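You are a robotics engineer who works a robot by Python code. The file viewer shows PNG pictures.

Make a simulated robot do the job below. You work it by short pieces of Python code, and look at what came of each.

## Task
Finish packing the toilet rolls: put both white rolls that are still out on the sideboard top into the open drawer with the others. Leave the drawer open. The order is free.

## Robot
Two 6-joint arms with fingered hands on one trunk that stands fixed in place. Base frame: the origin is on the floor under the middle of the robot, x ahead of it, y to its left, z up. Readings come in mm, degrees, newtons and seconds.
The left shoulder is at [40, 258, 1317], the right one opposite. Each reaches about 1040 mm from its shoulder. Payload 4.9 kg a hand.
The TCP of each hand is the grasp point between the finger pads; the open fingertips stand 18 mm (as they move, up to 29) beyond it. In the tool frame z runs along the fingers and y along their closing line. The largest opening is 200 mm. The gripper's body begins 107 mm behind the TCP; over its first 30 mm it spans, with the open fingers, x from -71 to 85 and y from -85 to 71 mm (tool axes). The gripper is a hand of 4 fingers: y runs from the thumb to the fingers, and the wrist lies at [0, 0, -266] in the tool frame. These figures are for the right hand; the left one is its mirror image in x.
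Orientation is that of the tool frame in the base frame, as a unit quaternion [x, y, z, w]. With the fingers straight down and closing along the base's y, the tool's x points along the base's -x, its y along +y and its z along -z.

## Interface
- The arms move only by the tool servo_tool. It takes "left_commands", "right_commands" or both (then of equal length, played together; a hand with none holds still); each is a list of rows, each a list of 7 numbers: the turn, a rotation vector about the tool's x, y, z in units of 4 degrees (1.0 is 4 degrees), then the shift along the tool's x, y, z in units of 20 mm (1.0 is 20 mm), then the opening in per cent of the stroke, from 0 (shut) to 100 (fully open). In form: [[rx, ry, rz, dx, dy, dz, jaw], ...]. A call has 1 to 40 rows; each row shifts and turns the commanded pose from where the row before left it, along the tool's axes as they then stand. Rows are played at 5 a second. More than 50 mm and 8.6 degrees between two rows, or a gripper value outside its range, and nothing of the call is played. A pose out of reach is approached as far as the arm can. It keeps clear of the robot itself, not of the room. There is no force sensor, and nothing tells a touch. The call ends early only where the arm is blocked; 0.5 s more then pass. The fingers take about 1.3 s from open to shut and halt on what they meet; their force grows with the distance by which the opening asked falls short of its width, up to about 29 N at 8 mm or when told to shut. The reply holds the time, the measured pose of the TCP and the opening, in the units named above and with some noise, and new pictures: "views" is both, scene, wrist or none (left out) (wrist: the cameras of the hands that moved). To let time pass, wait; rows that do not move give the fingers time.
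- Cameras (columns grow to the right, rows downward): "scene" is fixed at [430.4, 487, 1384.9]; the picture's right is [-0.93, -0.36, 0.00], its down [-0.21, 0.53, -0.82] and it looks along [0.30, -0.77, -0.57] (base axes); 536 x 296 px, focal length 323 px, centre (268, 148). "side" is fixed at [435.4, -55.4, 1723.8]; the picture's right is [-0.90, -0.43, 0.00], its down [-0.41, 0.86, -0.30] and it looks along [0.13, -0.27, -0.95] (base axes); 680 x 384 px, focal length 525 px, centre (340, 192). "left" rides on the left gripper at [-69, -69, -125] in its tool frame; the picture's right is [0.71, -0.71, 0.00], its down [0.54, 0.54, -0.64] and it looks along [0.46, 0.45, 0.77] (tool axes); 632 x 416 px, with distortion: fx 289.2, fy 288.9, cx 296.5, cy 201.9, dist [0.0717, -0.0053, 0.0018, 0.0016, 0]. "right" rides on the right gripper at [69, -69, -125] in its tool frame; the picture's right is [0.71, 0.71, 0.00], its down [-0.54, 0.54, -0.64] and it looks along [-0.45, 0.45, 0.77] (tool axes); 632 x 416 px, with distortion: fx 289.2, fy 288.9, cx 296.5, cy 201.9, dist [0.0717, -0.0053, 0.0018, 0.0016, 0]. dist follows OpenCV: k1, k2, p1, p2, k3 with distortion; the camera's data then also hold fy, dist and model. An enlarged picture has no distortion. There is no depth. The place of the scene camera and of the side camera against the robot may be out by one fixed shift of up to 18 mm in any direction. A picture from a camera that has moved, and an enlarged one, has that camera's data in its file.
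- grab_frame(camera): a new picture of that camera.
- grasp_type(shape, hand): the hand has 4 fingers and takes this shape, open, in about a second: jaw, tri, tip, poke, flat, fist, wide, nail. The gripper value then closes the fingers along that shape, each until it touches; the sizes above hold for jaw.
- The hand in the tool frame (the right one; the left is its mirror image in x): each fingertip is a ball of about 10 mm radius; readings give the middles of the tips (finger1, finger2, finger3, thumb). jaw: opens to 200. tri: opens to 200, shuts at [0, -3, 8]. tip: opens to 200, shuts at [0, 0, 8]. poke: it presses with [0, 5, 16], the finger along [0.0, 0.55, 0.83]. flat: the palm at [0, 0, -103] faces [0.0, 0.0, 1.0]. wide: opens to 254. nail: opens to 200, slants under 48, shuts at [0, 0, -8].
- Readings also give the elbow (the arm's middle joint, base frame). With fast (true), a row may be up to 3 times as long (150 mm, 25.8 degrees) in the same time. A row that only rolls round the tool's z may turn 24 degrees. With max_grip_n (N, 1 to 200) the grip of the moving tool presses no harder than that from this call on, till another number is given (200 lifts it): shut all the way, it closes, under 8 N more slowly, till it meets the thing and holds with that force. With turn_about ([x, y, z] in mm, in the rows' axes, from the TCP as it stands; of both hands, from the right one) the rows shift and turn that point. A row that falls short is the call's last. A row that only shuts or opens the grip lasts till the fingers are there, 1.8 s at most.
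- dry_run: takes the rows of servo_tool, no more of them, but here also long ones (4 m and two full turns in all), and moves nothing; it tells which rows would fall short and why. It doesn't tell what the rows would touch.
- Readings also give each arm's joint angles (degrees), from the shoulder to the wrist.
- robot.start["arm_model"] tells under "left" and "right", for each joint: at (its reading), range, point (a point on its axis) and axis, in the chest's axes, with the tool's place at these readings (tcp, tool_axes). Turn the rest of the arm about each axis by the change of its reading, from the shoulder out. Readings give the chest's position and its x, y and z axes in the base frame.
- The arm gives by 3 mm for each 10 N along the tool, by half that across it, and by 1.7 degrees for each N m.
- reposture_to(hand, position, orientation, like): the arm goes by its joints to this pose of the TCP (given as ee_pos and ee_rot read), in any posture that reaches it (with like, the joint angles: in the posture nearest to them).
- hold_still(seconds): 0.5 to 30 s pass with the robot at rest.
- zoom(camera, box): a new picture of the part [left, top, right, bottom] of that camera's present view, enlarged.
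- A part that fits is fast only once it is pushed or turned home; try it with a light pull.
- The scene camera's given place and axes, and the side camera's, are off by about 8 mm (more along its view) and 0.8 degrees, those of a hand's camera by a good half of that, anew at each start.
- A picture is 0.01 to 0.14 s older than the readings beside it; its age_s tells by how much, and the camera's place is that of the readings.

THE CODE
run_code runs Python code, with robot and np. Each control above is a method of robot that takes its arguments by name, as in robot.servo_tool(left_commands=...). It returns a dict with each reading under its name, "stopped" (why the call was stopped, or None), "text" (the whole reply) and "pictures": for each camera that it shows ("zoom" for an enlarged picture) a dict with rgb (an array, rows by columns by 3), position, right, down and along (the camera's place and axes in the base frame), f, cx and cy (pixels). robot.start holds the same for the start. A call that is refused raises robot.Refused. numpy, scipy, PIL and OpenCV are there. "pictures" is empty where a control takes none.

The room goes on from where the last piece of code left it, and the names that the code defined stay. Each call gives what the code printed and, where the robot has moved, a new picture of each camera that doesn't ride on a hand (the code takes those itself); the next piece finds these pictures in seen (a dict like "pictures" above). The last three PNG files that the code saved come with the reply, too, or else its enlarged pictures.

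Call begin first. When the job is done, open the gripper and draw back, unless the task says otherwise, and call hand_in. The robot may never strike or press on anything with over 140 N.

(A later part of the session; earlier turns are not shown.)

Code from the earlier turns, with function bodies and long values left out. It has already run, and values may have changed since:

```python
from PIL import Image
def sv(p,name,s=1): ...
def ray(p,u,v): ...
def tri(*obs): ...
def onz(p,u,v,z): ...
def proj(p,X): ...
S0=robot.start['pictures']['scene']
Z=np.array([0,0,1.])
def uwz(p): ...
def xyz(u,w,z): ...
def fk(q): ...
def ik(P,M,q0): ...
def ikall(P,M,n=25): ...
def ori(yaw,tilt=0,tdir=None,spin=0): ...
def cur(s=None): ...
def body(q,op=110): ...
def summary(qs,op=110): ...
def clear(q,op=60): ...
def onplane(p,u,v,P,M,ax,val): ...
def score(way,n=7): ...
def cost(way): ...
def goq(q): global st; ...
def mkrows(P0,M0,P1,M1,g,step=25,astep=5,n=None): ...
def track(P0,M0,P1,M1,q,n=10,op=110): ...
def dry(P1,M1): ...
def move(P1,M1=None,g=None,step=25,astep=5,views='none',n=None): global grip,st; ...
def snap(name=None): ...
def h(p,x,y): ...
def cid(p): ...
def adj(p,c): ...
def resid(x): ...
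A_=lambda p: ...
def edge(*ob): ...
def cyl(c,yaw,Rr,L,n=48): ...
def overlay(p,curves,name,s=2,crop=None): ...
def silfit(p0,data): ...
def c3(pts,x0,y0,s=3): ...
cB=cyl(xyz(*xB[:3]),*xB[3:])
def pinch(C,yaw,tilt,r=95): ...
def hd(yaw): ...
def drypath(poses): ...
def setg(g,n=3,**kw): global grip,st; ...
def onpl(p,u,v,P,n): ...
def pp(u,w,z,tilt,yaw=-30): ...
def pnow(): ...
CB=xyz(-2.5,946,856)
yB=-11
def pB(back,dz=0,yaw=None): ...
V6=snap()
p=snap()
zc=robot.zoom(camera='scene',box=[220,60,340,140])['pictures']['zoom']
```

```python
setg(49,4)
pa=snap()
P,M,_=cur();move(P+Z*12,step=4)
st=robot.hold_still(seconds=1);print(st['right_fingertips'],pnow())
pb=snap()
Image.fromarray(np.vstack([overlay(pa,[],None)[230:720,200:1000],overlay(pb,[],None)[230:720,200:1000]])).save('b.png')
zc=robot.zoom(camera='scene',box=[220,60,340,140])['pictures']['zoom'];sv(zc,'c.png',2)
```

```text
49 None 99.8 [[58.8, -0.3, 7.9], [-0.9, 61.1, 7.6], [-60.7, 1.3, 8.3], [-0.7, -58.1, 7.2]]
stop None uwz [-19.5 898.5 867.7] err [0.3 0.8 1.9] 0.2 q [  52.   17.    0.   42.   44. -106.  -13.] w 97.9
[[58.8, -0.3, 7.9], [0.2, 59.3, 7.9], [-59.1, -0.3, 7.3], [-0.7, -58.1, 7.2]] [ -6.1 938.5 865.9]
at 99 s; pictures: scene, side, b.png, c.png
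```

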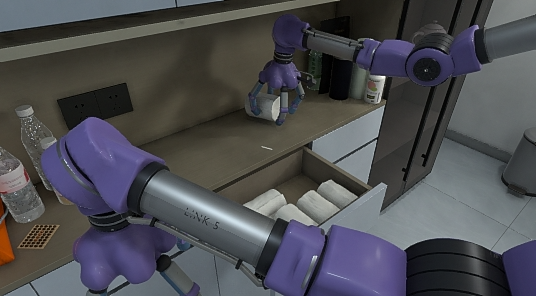

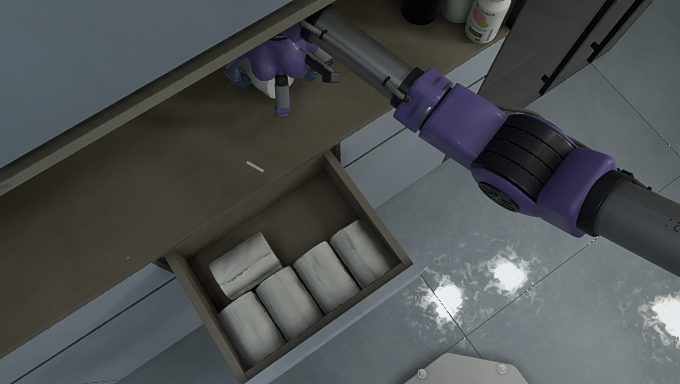

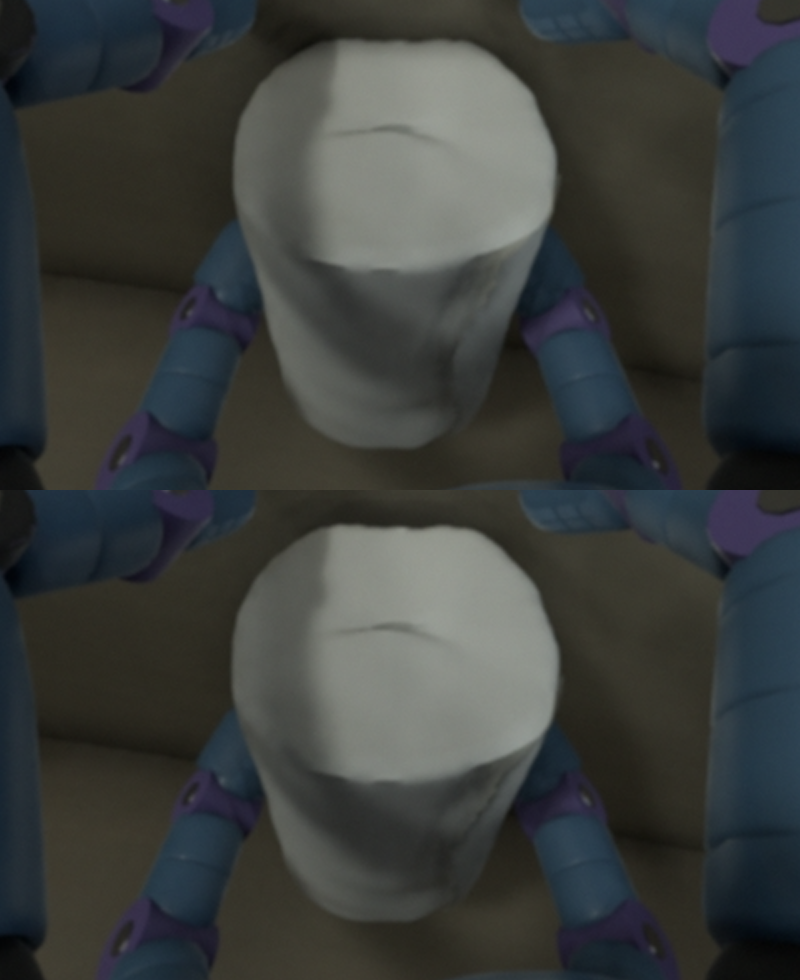

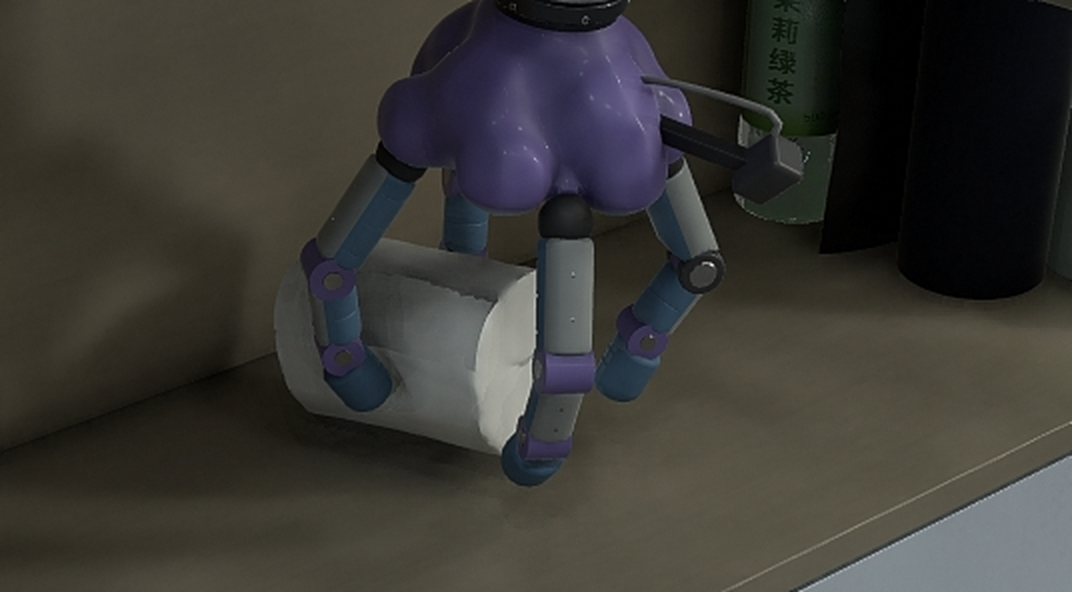

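```python
drypath([pinch(xyz(30,890,868),15,8,59),pinch(xyz(85,872,868),60,8,59),pinch(xyz(85,872,853),60,8,59),pinch(xyz(-30,860,875),60,8,59)])
move(*pinch(xyz(30,890,868),15,8,59),step=10,astep=4)
move(*pinch(xyz(85,872,868),60,8,59),step=10,astep=4)
p=snap('a.png')
move(*pinch(xyz(85,872,853),60,8,59),step=4)
for g in (57,64,80): setg(g,3)
p=snap('b.png')
```

```text
[  46.   17.    0.   54.   53. -114.  -32.] 0.0 wrist [ -26.1  833.9 1133.2] elbow [-156.4  458.9 1090.7]
[  59.   14.    0.   31.   49. -107.  -83.] 0.0 wrist [   5.7  872.  1133.2] elbow [-115.5  492.5 1160.1]
[  60.   13.    0.   27.   47. -104.  -85.] 0.0 wrist [   5.7  872.  1118.2] elbow [-113.5  493.7 1163.6]
[  46.   24.    0.   51.   66. -120.  -78.] 0.0 wrist [-109.3  860.  1140.2] elbow [-201.7  473.2 1105.4]
14 every row is in reach
stop None uwz [  0.6 859.9 870.1] err [ 0.6 -0.1  0. ] 0.2 q [  46.   16.    0.   54.   53. -114.  -32.] w 97.8
stop None uwz [ 43.6 871.9 869.6] err [ 1.  -0.1 -0.5] 0.4 q [  60.   14.    0.   30.   48. -107.  -83.] w 98.0
stop None uwz [ 41.4 872.1 854.8] err [-1.2  0.1 -0.3] 0.2 q [  59.   14.    0.   28.   47. -104.  -85.] w 98.0
57 None 114.5 [[66.9, -0.3, 8.5], [-0.3, 67.0, 7.4], [-68.3, -0.6, 8.1], [-0.4, -66.0, 8.2]]
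64 None 126.8 [[74.2, 0.4, 8.4], [0.5, 72.2, 7.2], [-73.5, -0.3, 8.5], [0.3, -73.2, 8.2]]
80 None 157.7 [[88.9, 0.1, 7.6], [-0.3, 89.9, 7.9], [-89.3, 0.3, 8.0], [-0.4, -89.8, 8.7]]
at 109 s; pictures: scene, side, a.png, b.png
```

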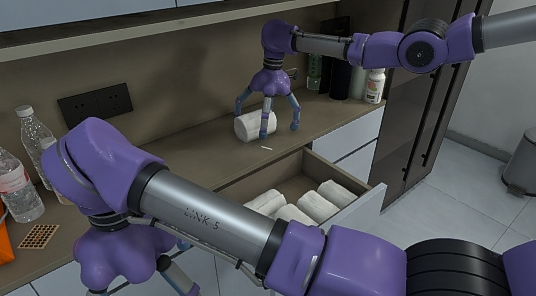

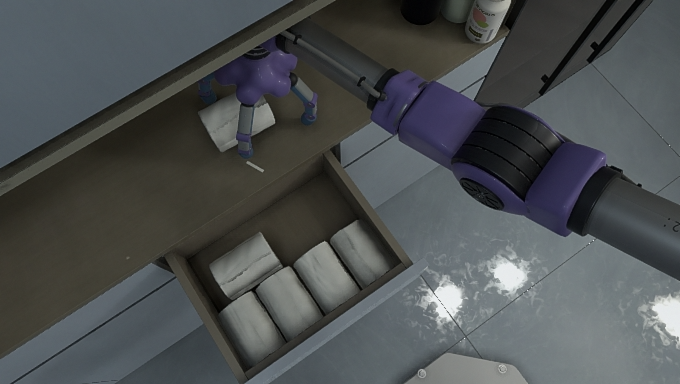

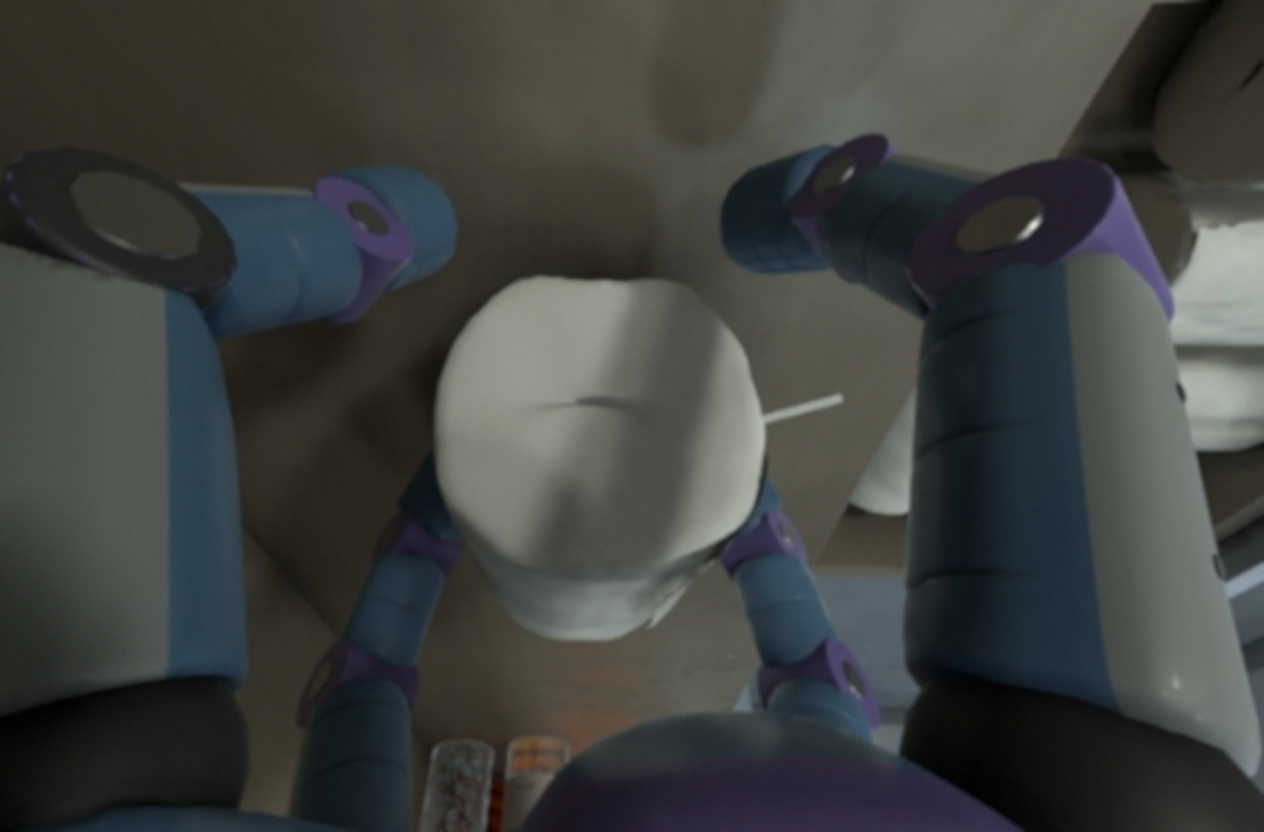

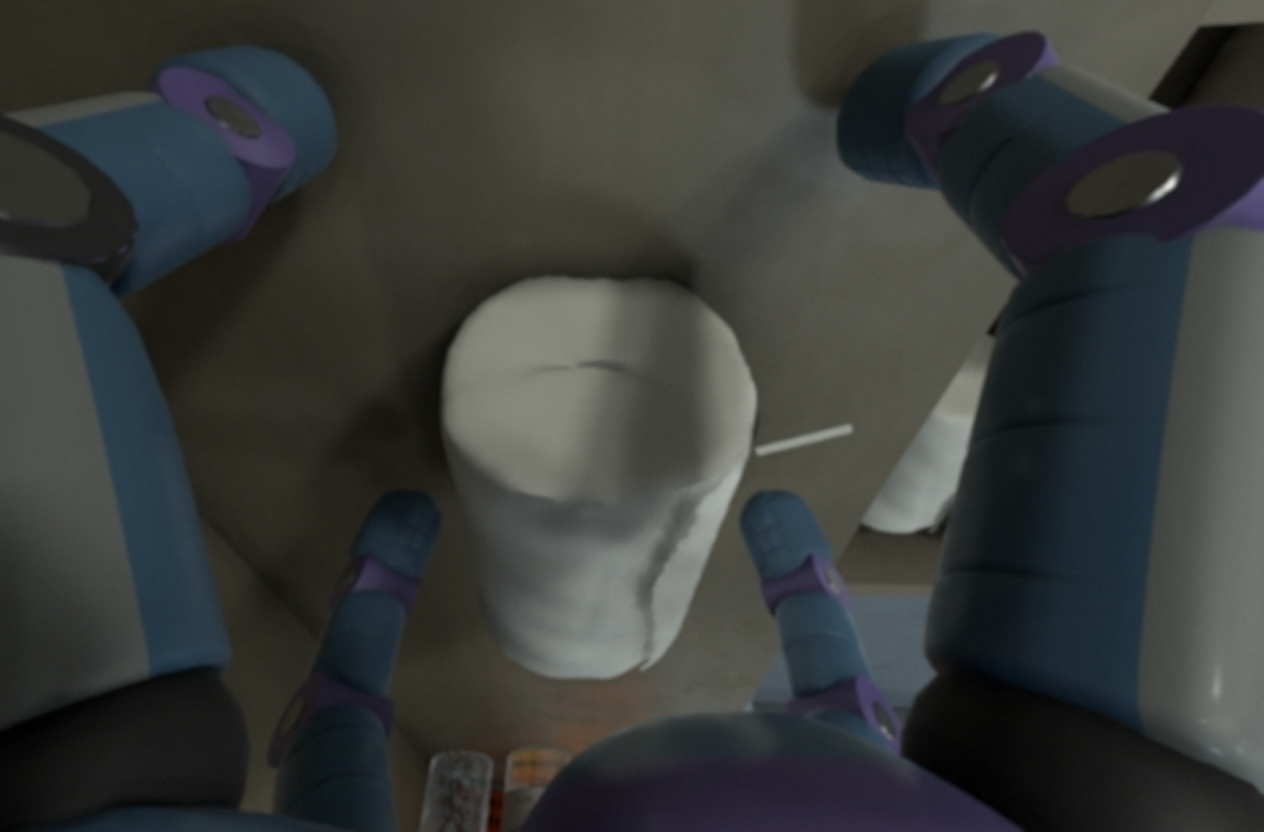

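```python
for n,(u,v) in dict(black=(1015/3,297/3),green=(942/3,270/3),white=(1118/3,310/3)).items(): print(n,uwz(onz(A_(S0),u,v,817)))
CB2=xyz(88,872,868)
path=[(xyz(-62,870,872),ori(60,8)),(xyz(-62,735,876),ori(35,8)),(xyz(20,700,876),ori(-30,8)),pinch(CB2-95*hd(-30)+Z*10,-30,8)]
drypath(path)
```

```text
black [-332.3  873.7  817. ]
green [-319.2  996.3  817. ]
white [-406.4  763.4  817. ]
[  50.   23.    0.   45.   62. -117.  -81.] 0.0 wrist [ -98.9  870.  1135.1] elbow [-187.7  481.1 1118.1]
[  22.   27.    0.   90.   80. -133.  -30.] 0.0 wrist [ -95.4  719.4 1139.1] elbow [-272.1  381.9 1019.8]
[  23.    9.    0.   94.   60. -142.   39.] 0.0 wrist [  20.   663.1 1139.1] elbow [-164.2  342.1  989.4]
[  29.    0.    0.   85.   48. -137.   35.] 0.0 wrist [  88.   672.4 1139.7] elbow [ -99.9  346.4 1006.3]
18 every row is in reach
at 109 s; pictures: scene, side
```

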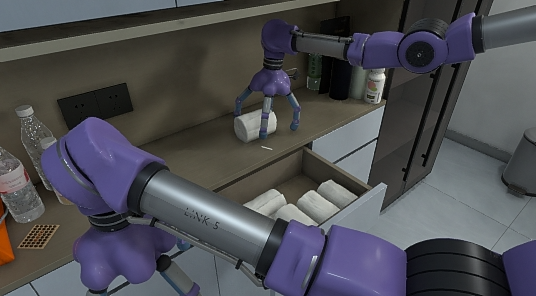

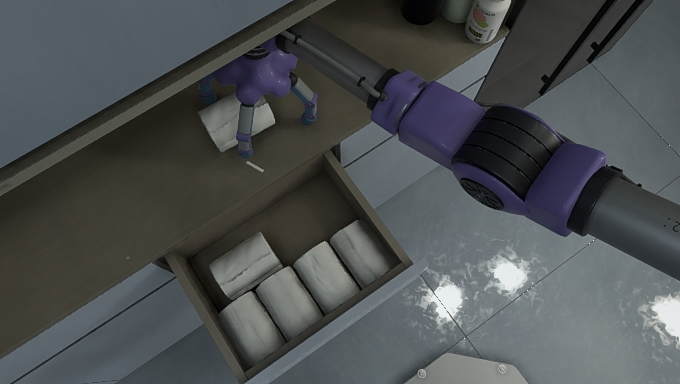

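```python
for k,(P1,M1) in enumerate(path):
    if move(P1,M1,g=100 if k==3 else None,step=18,astep=5): break
V7=snap();c2=cyl(xyz(88,872,856),60,40.5,114);overlay(V7,c2,'a.png')
zc=robot.zoom(camera='scene',box=[220,90,320,160])['pictures']['zoom'];overlay(zc,c2,'c.png')
```

```text
stop None uwz [-60.5 869.8 872.7] err [ 1.5 -0.2  0.7] 0.5 q [  49.   23.    0.   46.   62. -116.  -82.] w 157.7
stop None uwz [-63.3 736.3 875.5] err [-1.3  1.3 -0.5] 0.4 q [  22.   27.    0.   90.   80. -132.  -30.] w 157.7
stop None uwz [ 19.  700.1 876.4] err [-1.   0.1  0.4] 0.2 q [  23.    9.    0.   94.   60. -142.   40.] w 157.7
stop None uwz [ 88.4 708.1 875.8] err [ 0.4 -1.2 -0.8] 0.3 q [  29.    0.    0.   85.   48. -137.   35.] w 199.3
at 117 s; pictures: scene, side, a.png, c.png
```

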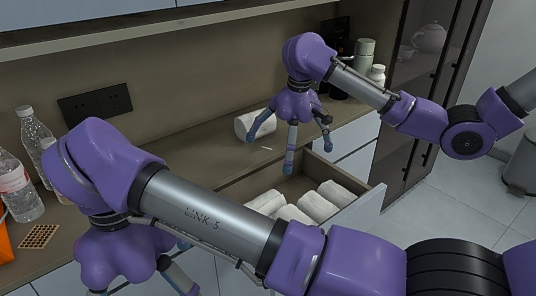

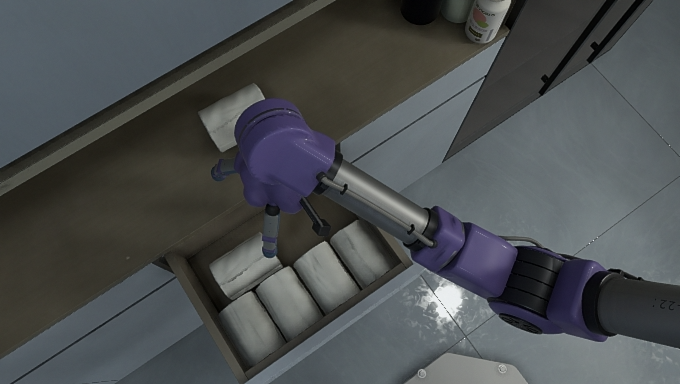

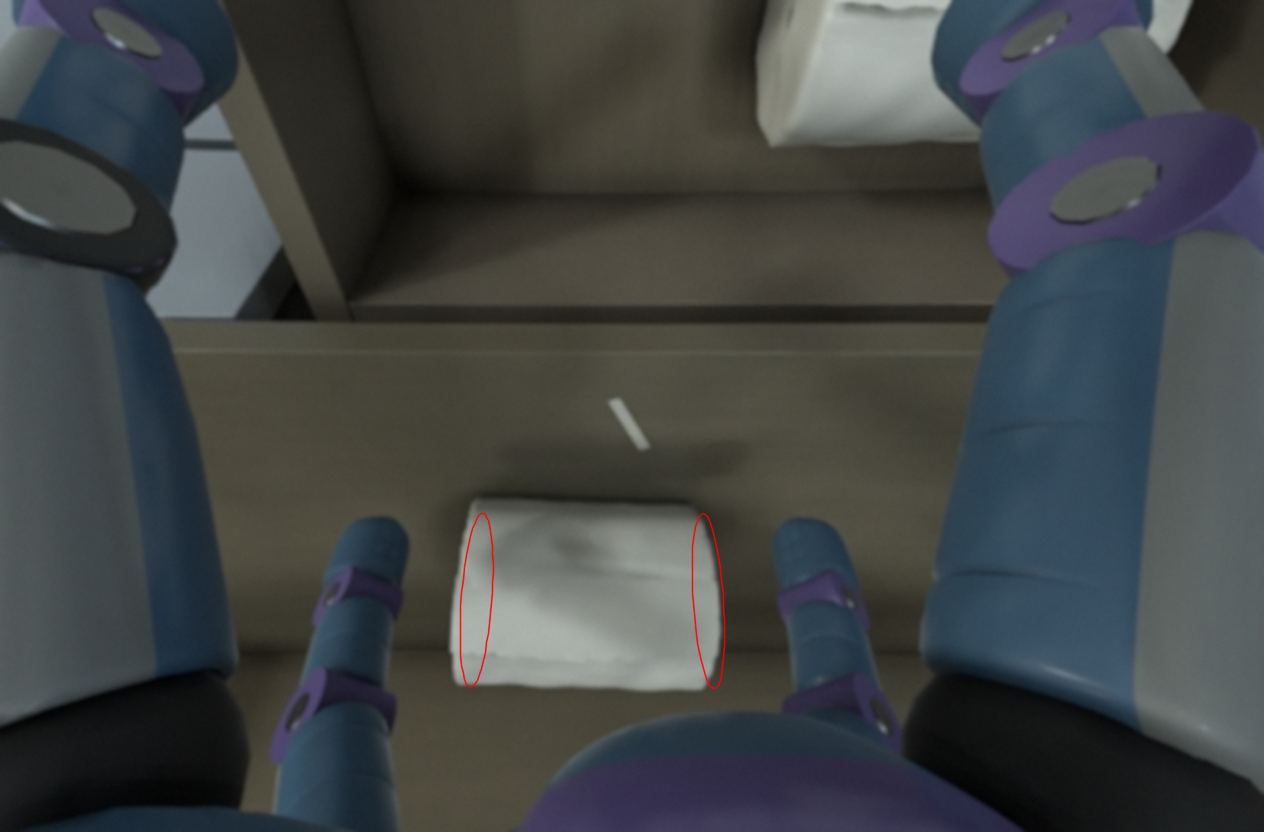

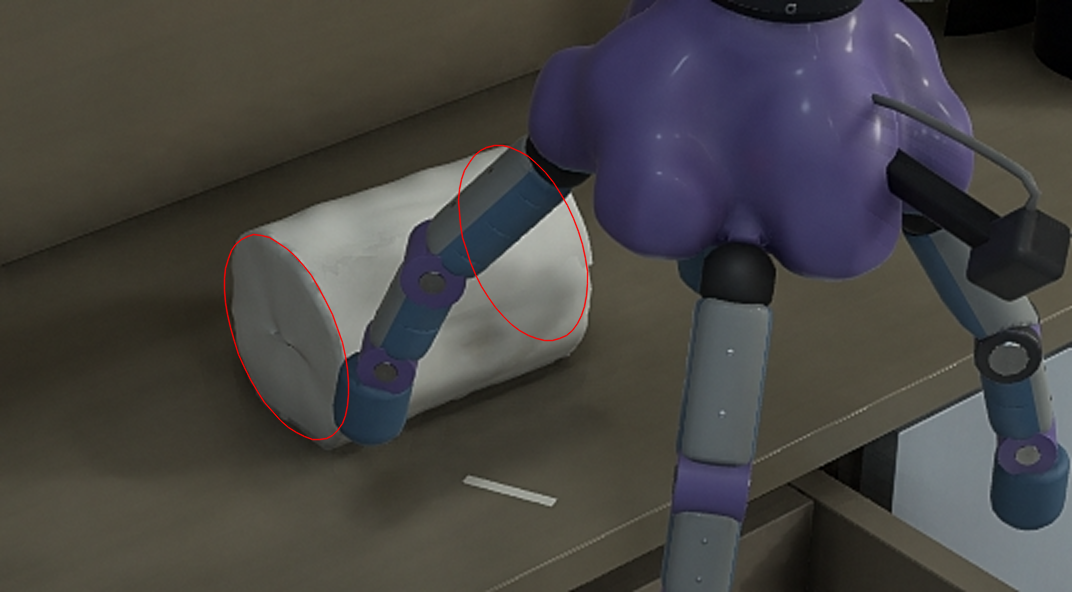

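```python
CB2=xyz(86,869,868)
move(*pinch(CB2-45*hd(-31)+Z*3,-31,8),step=12)
move(*pinch(CB2,-31,8),step=10)
p=snap('a.png')
for g in (89,83,77,72): setg(g,4)
pa=snap()
P,M,_=cur();move(P+Z*14,step=4)
st=robot.hold_still(seconds=1.5);print(st['right_fingertips'],pnow())
pb=snap()
Image.fromarray(np.vstack([overlay(pa,[],None)[300:700],overlay(pb,[],None)[300:700]])).save('b.png')
zc=robot.zoom(camera='scene',box=[220,90,320,160])['pictures']['zoom'];sv(zc,'c.png',2)
```

```text
stop None uwz [ 89.6 755.7 870.5] err [ 1.6 -0.6  0.9] 0.4 q [  35.    3.    0.   75.   45. -128.   30.] w 199.3
stop None uwz [ 87.6 801.3 865.9] err [ 0.4  0.  -0.7] 0.3 q [  42.    5.    0.   63.   41. -120.   24.] w 199.3
89 None 176.5 [[97.6, -0.1, 7.7], [-0.9, 98.8, 8.0], [-98.6, 0.2, 8.0], [0.2, -99.7, 8.0]]
83 None 167.8 [[92.8, 0.5, 8.7], [-0.3, 93.8, 7.7], [-94.3, 0.3, 7.8], [0.1, -91.3, 8.0]]
77 None 154.7 [[87.0, -0.1, 8.1], [-0.4, 88.2, 8.7], [-87.9, -0.1, 8.1], [-0.2, -86.1, 7.7]]
72 None 145.5 [[80.9, -0.5, 8.0], [-0.3, 83.3, 7.7], [-83.2, -1.1, 8.7], [0.4, -80.9, 7.4]]
stop None uwz [ 86.2 802.6 880.1] err [-1.3  1.3  0.2] 0.3 q [  42.    5.    0.   64.   42. -123.   25.] w 143.7
[[80.9, -0.5, 8.0], [-0.1, 81.8, 8.4], [-80.7, -1.0, 8.1], [0.0, -81.3, 8.3]] [ 85.4 860.5 880.3]
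at 131 s; pictures: scene, side, a.png, b.png, c.png
```

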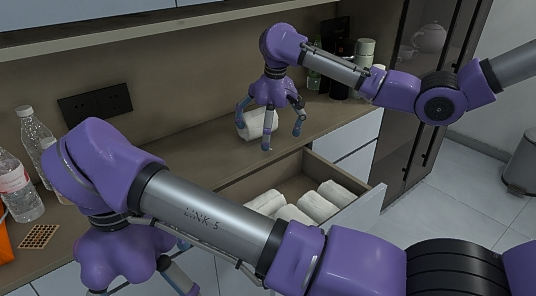

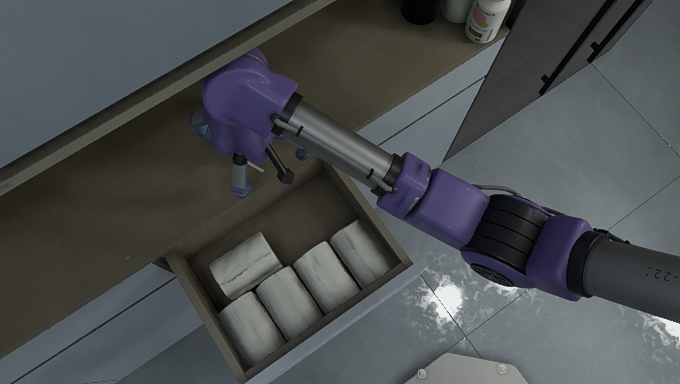

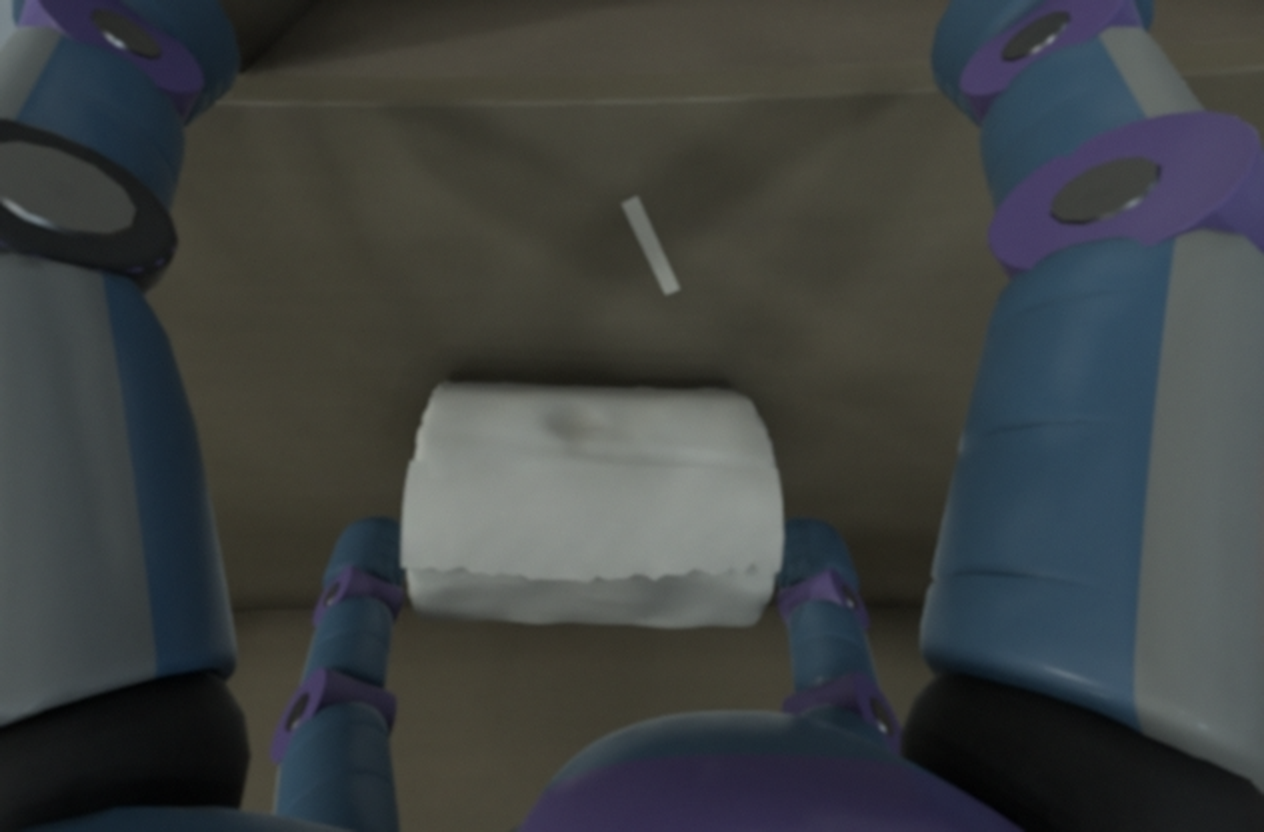

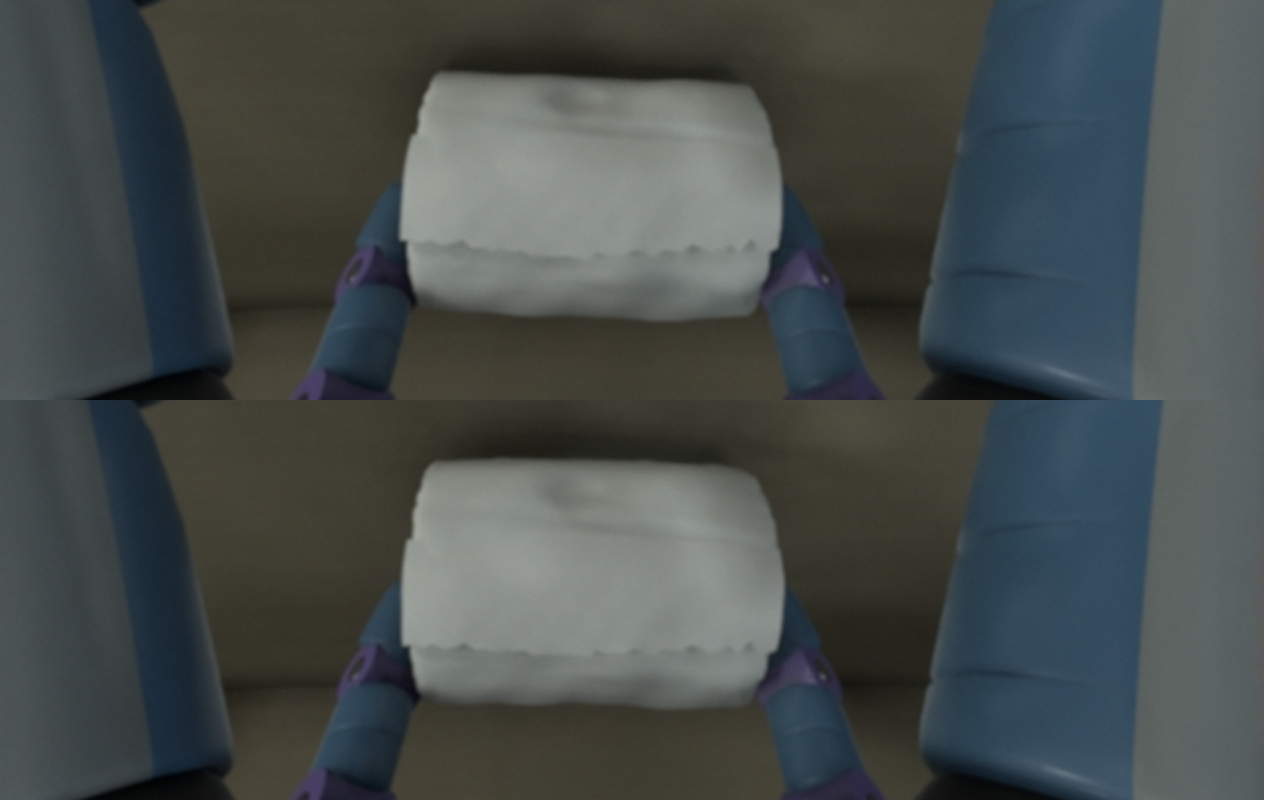

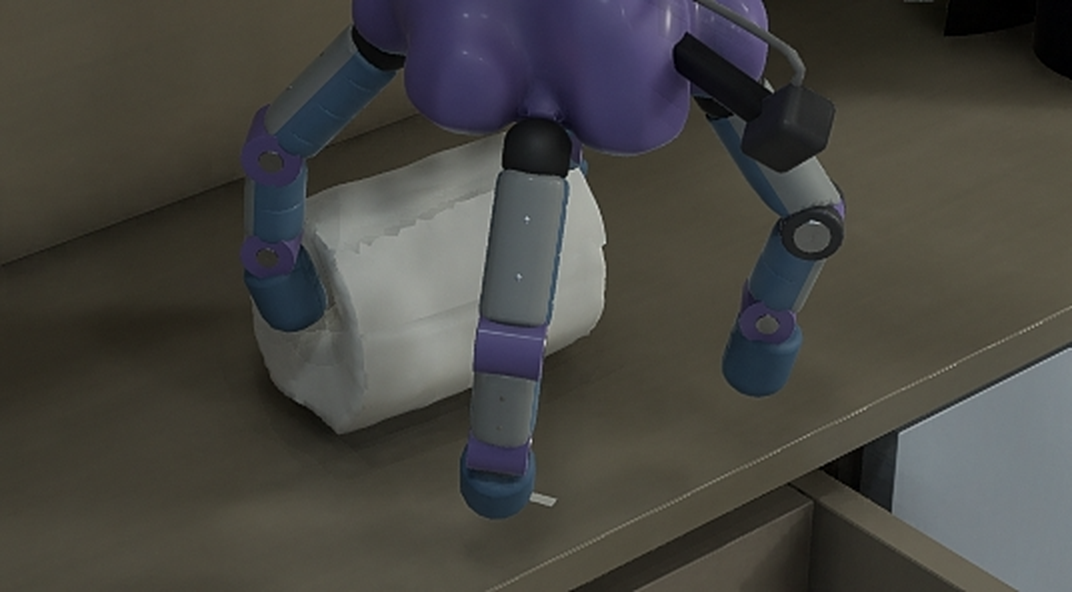

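```python
setg(70,3)
drypath([pp(85,860,893,8,-31),pp(76,682,893,8),pp(75,680,835,1),pp(75,680,790,-11),pp(75,682,752,-19),pp(75,682,729,-19.5)])
move(*pp(85,860,893,8,-31),step=5)
move(*pp(76,684,893,8),step=13)
move(*pp(75,681,835,1),step=12,astep=2)
p=snap('a.png')
move(*pp(75,681,790,-11),step=10,astep=2.5)
p=snap('b.png');print(st['right_fingertips'])
zc=robot.zoom(camera='scene',box=[230,110,390,230])['pictures']['zoom'];sv(zc,'c.png',2)
```

```text
70 None 142.7 [[79.0, 0.0, 7.8], [0.2, 83.0, 7.6], [-84.5, -1.0, 7.5], [0.1, -79.8, 8.6]]
[  43.    5.    0.   65.   44. -125.   27.] 0.0 wrist [  86.6  765.6 1156.1] elbow [ -92.7  420.3 1067. ]
[  19.   -5.    0.  103.   54. -152.   46.] 0.0 wrist [  76.   587.6 1156.1] elbow [-97.4 276.7 975.4]
[  20.   -2.    0.   94.   58. -149.   46.] 0.0 wrist [  75.   618.4 1107.7] elbow [-113.6  292.   976.2]
[  26.    2.    0.   80.   73. -154.   52.] 0.0 wrist [  75.   676.4 1069.5] elbow [-118.3  335.2  994.5]
[  31.    4.    0.   66.   74. -150.   48.] 0.0 wrist [  75.   717.3 1029.3] elbow [-113.9  366.  1014.1]
[  31.    4.    0.   62.   69. -143.   42.] 0.0 wrist [  75.   719.8 1006. ] elbow [-112.7  367.6 1015.6]
12 every row is in reach
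stop None uwz [ 86.2 802.7 893.2] err [0.2 0.2 0.2] 0.4 q [  43.    5.    0.   65.   44. -125.   27.] w 141.6
stop None uwz [ 75.8 626.2 892.6] err [-0.2 -0.3 -0.4] 0.3 q [  19.   -5.    0.  102.   54. -152.   46.] w 139.2
stop None uwz [ 74.9 625.2 843.6] err [-0.1  1.3  1.6] 0.3 q [  20.   -2.    0.   94.   58. -149.   45.] w 140.7
stop None uwz [ 76.  626.3 807.8] err [ 1.  -0.3 -0.9] 0.2 q [  26.    2.    0.   80.   72. -153.   51.] w 141.1
[[79.0, 0.0, 7.8], [0.5, 80.5, 9.3], [-80.2, -0.2, 7.8], [0.1, -79.8, 8.6]]
at 140 s; pictures: scene, side, a.png, b.png, c.png
```

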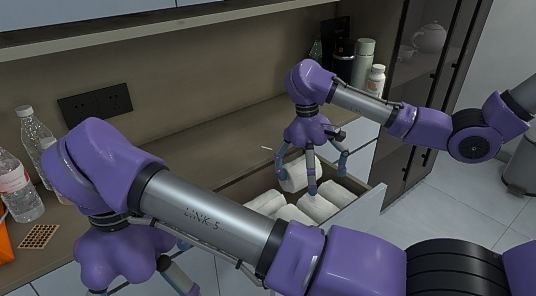

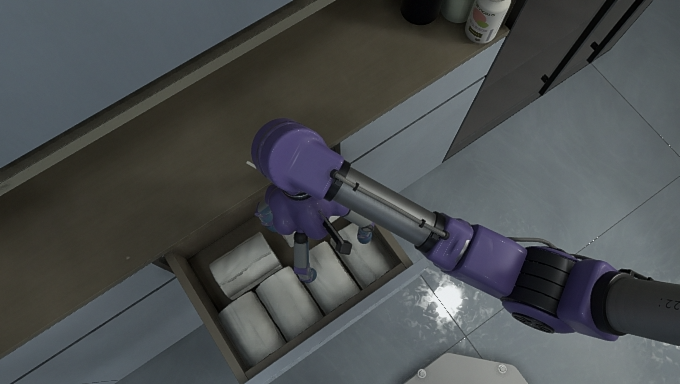

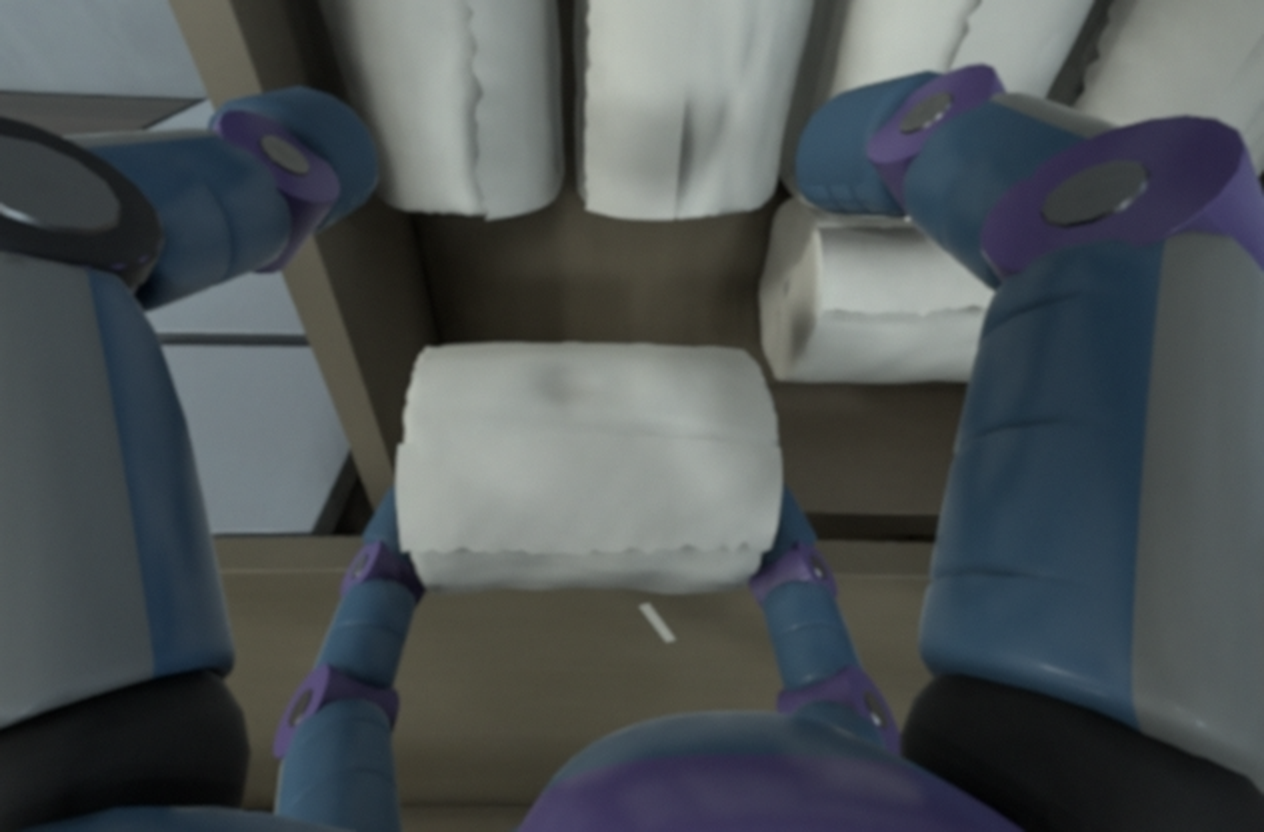

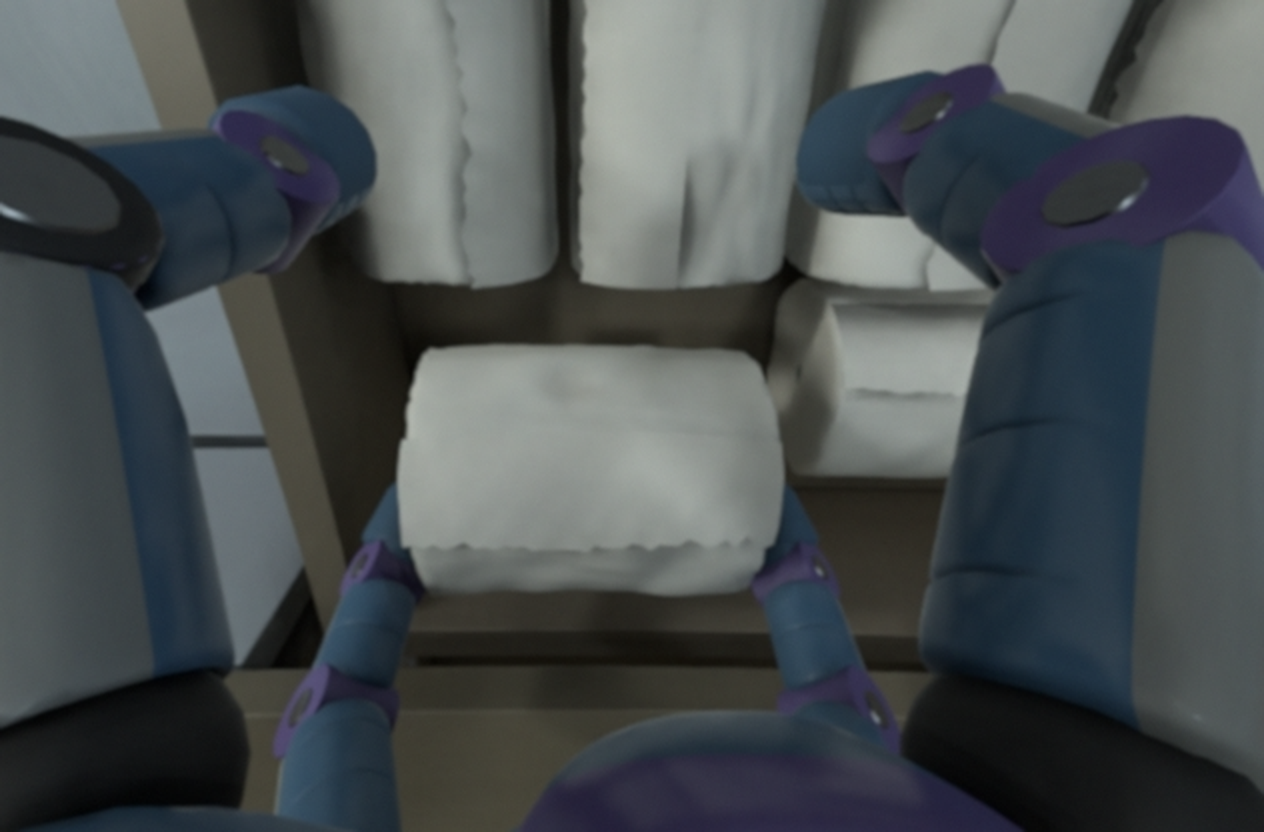

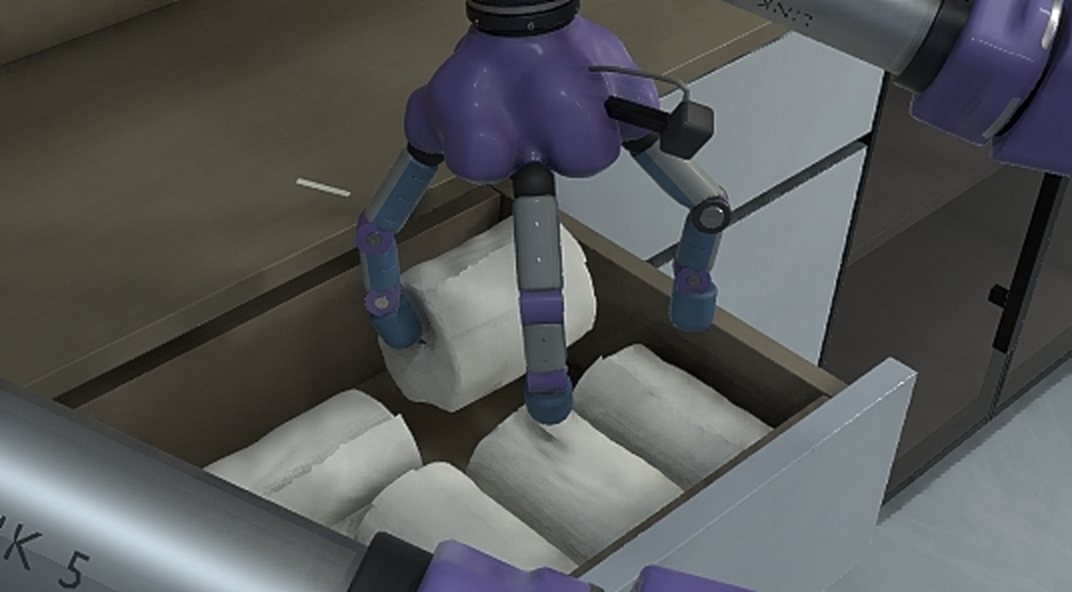

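```python
move(*pp(76,682,755,-19),step=8,astep=2)
p=snap('a.png')
move(*pp(76,681,737,-19.5),step=5)
move(*pp(76,680,729,-19.5),step=4)
p=snap('b.png');print(st['right_fingertips'],pnow())
zc=robot.zoom(camera='scene',box=[240,130,370,230])['pictures']['zoom'];sv(zc,'c.png',2)
```

```text
stop None uwz [ 74.3 630.5 782.6] err [-1.7 -0.3  1.5] 0.3 q [  31.    4.    0.   67.   76. -151.   49.] w 139.2
stop None uwz [ 76.4 630.3 762.3] err [ 0.4  0.3 -1.2] 0.3 q [  31.    3.    0.   63.   70. -145.   43.] w 140.6
stop None uwz [ 76.6 628.2 756.6] err [ 0.6 -0.8  1.1] 0.2 q [  31.    3.    0.   63.   69. -144.   42.] w 140.4
[[79.0, 0.0, 7.8], [0.7, 80.1, 7.2], [-80.4, 0.5, 7.5], [0.1, -79.8, 8.6]] [ 77.  679.1 730.7]
at 145 s; pictures: scene, side, a.png, b.png, c.png
```

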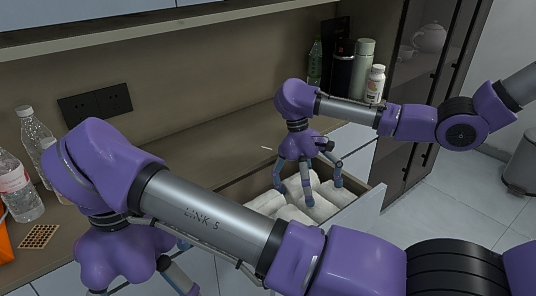

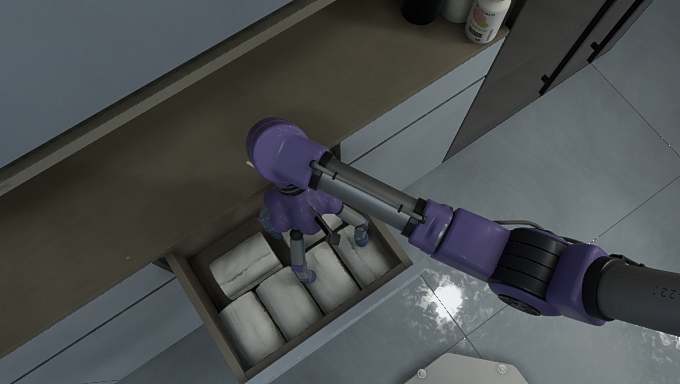

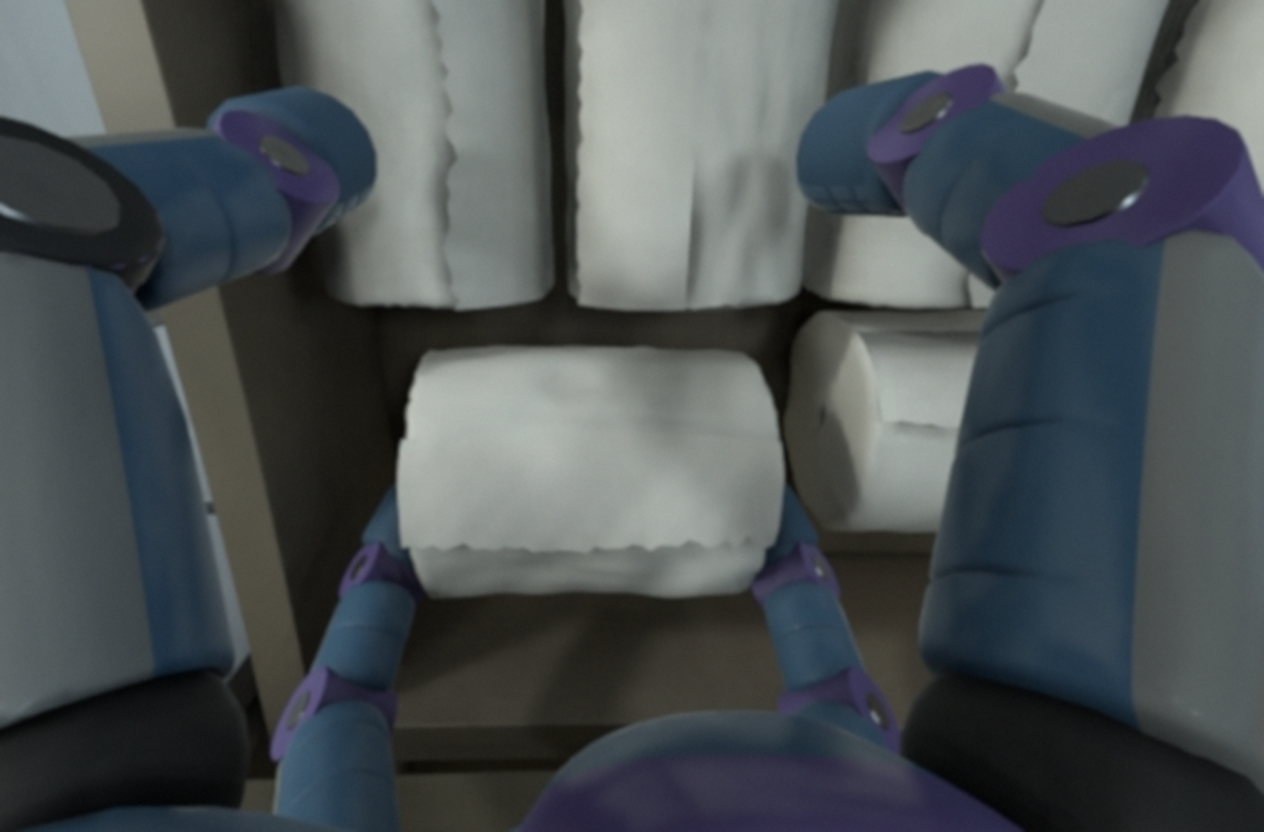

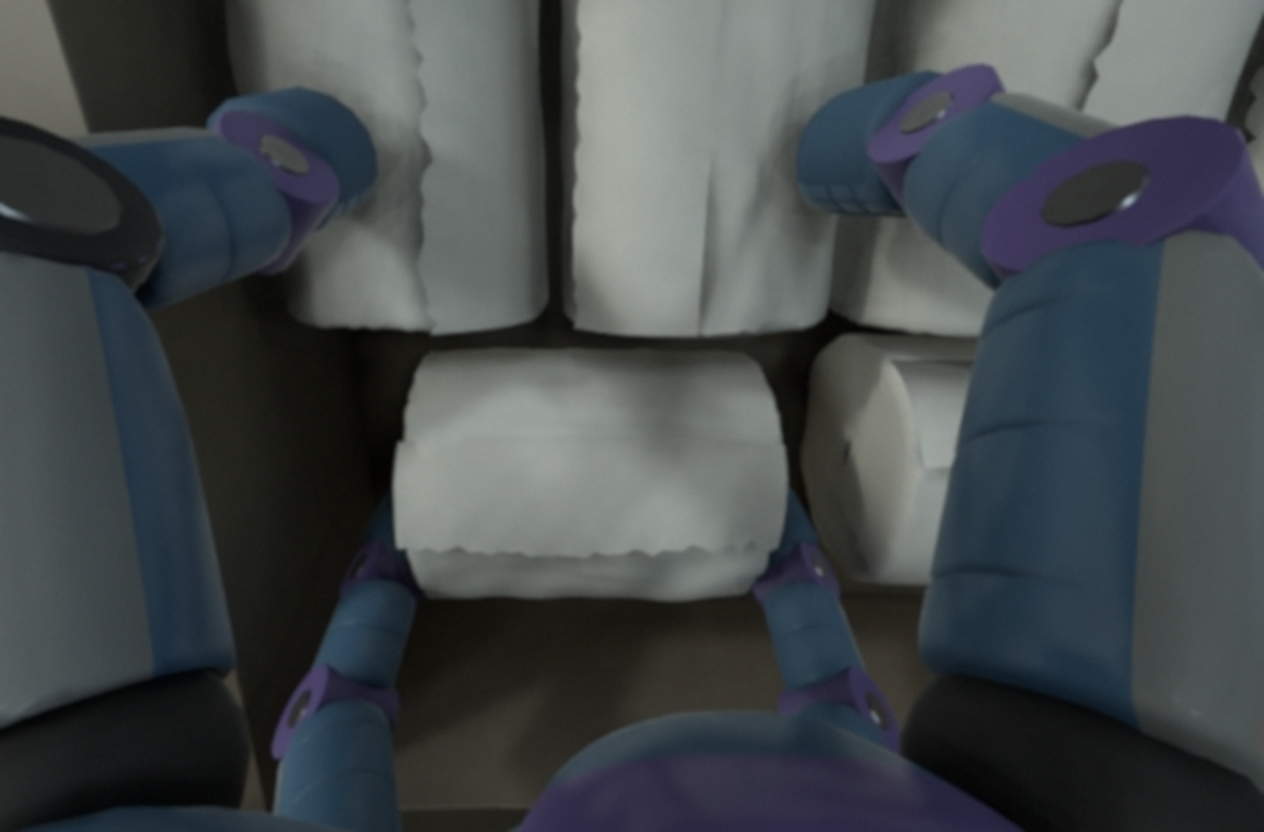

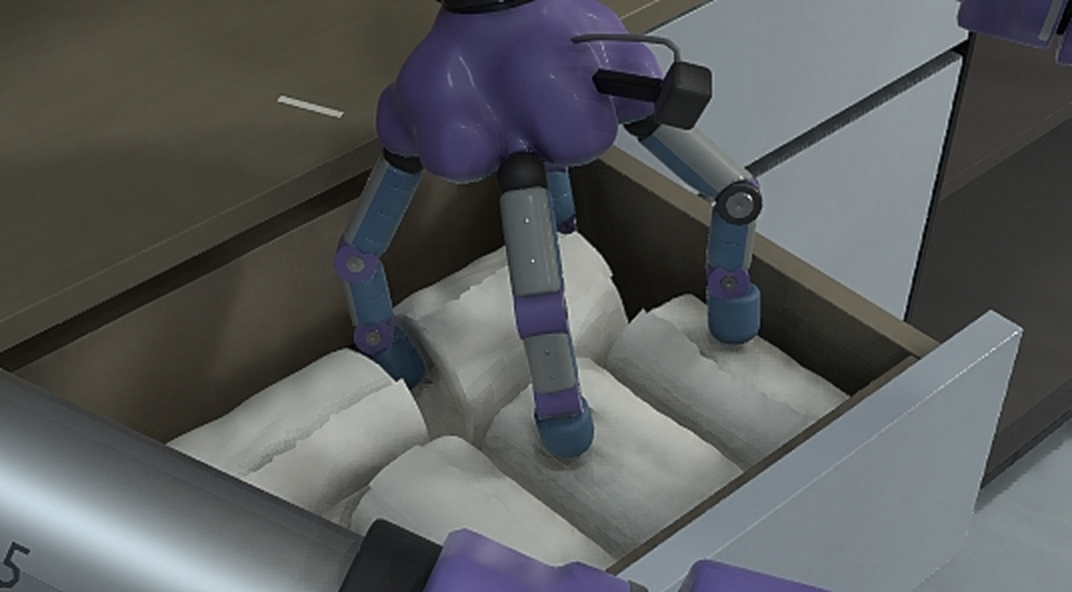

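```python
for g in (77,83,87): setg(g,4)
p=snap('a.png')
move(*pp(76,678,760,-18),step=6,astep=2)
move(*pp(76,674,797,-12),step=10,astep=2)
p=snap('b.png')
zc=robot.zoom(camera='scene',box=[240,130,370,230])['pictures']['zoom'];sv(zc,'c.png',2)
```

```text
77 None 154.6 [[86.2, 0.1, 8.5], [-0.3, 87.1, 8.3], [-87.4, 0.0, 8.3], [0.3, -87.0, 8.2]]
83 None 166.8 [[93.9, -0.6, 7.9], [0.0, 92.6, 8.1], [-92.8, 0.6, 8.4], [-0.1, -92.1, 8.2]]
87 None 173.7 [[96.7, 0.3, 8.1], [-0.3, 96.7, 7.6], [-96.5, 0.5, 8.0], [0.0, -96.0, 8.4]]
stop None uwz [ 76.3 626.2 784.8] err [ 0.3 -0.1 -0.4] 0.3 q [  30.    3.    0.   69.   76. -152.   50.] w 173.7
stop None uwz [ 75.2 618.7 817.3] err [-0.8 -1.3  0.6] 0.4 q [  25.    2.    0.   81.   78. -159.   57.] w 173.7
at 152 s; pictures: scene, side, a.png, b.png, c.png
```

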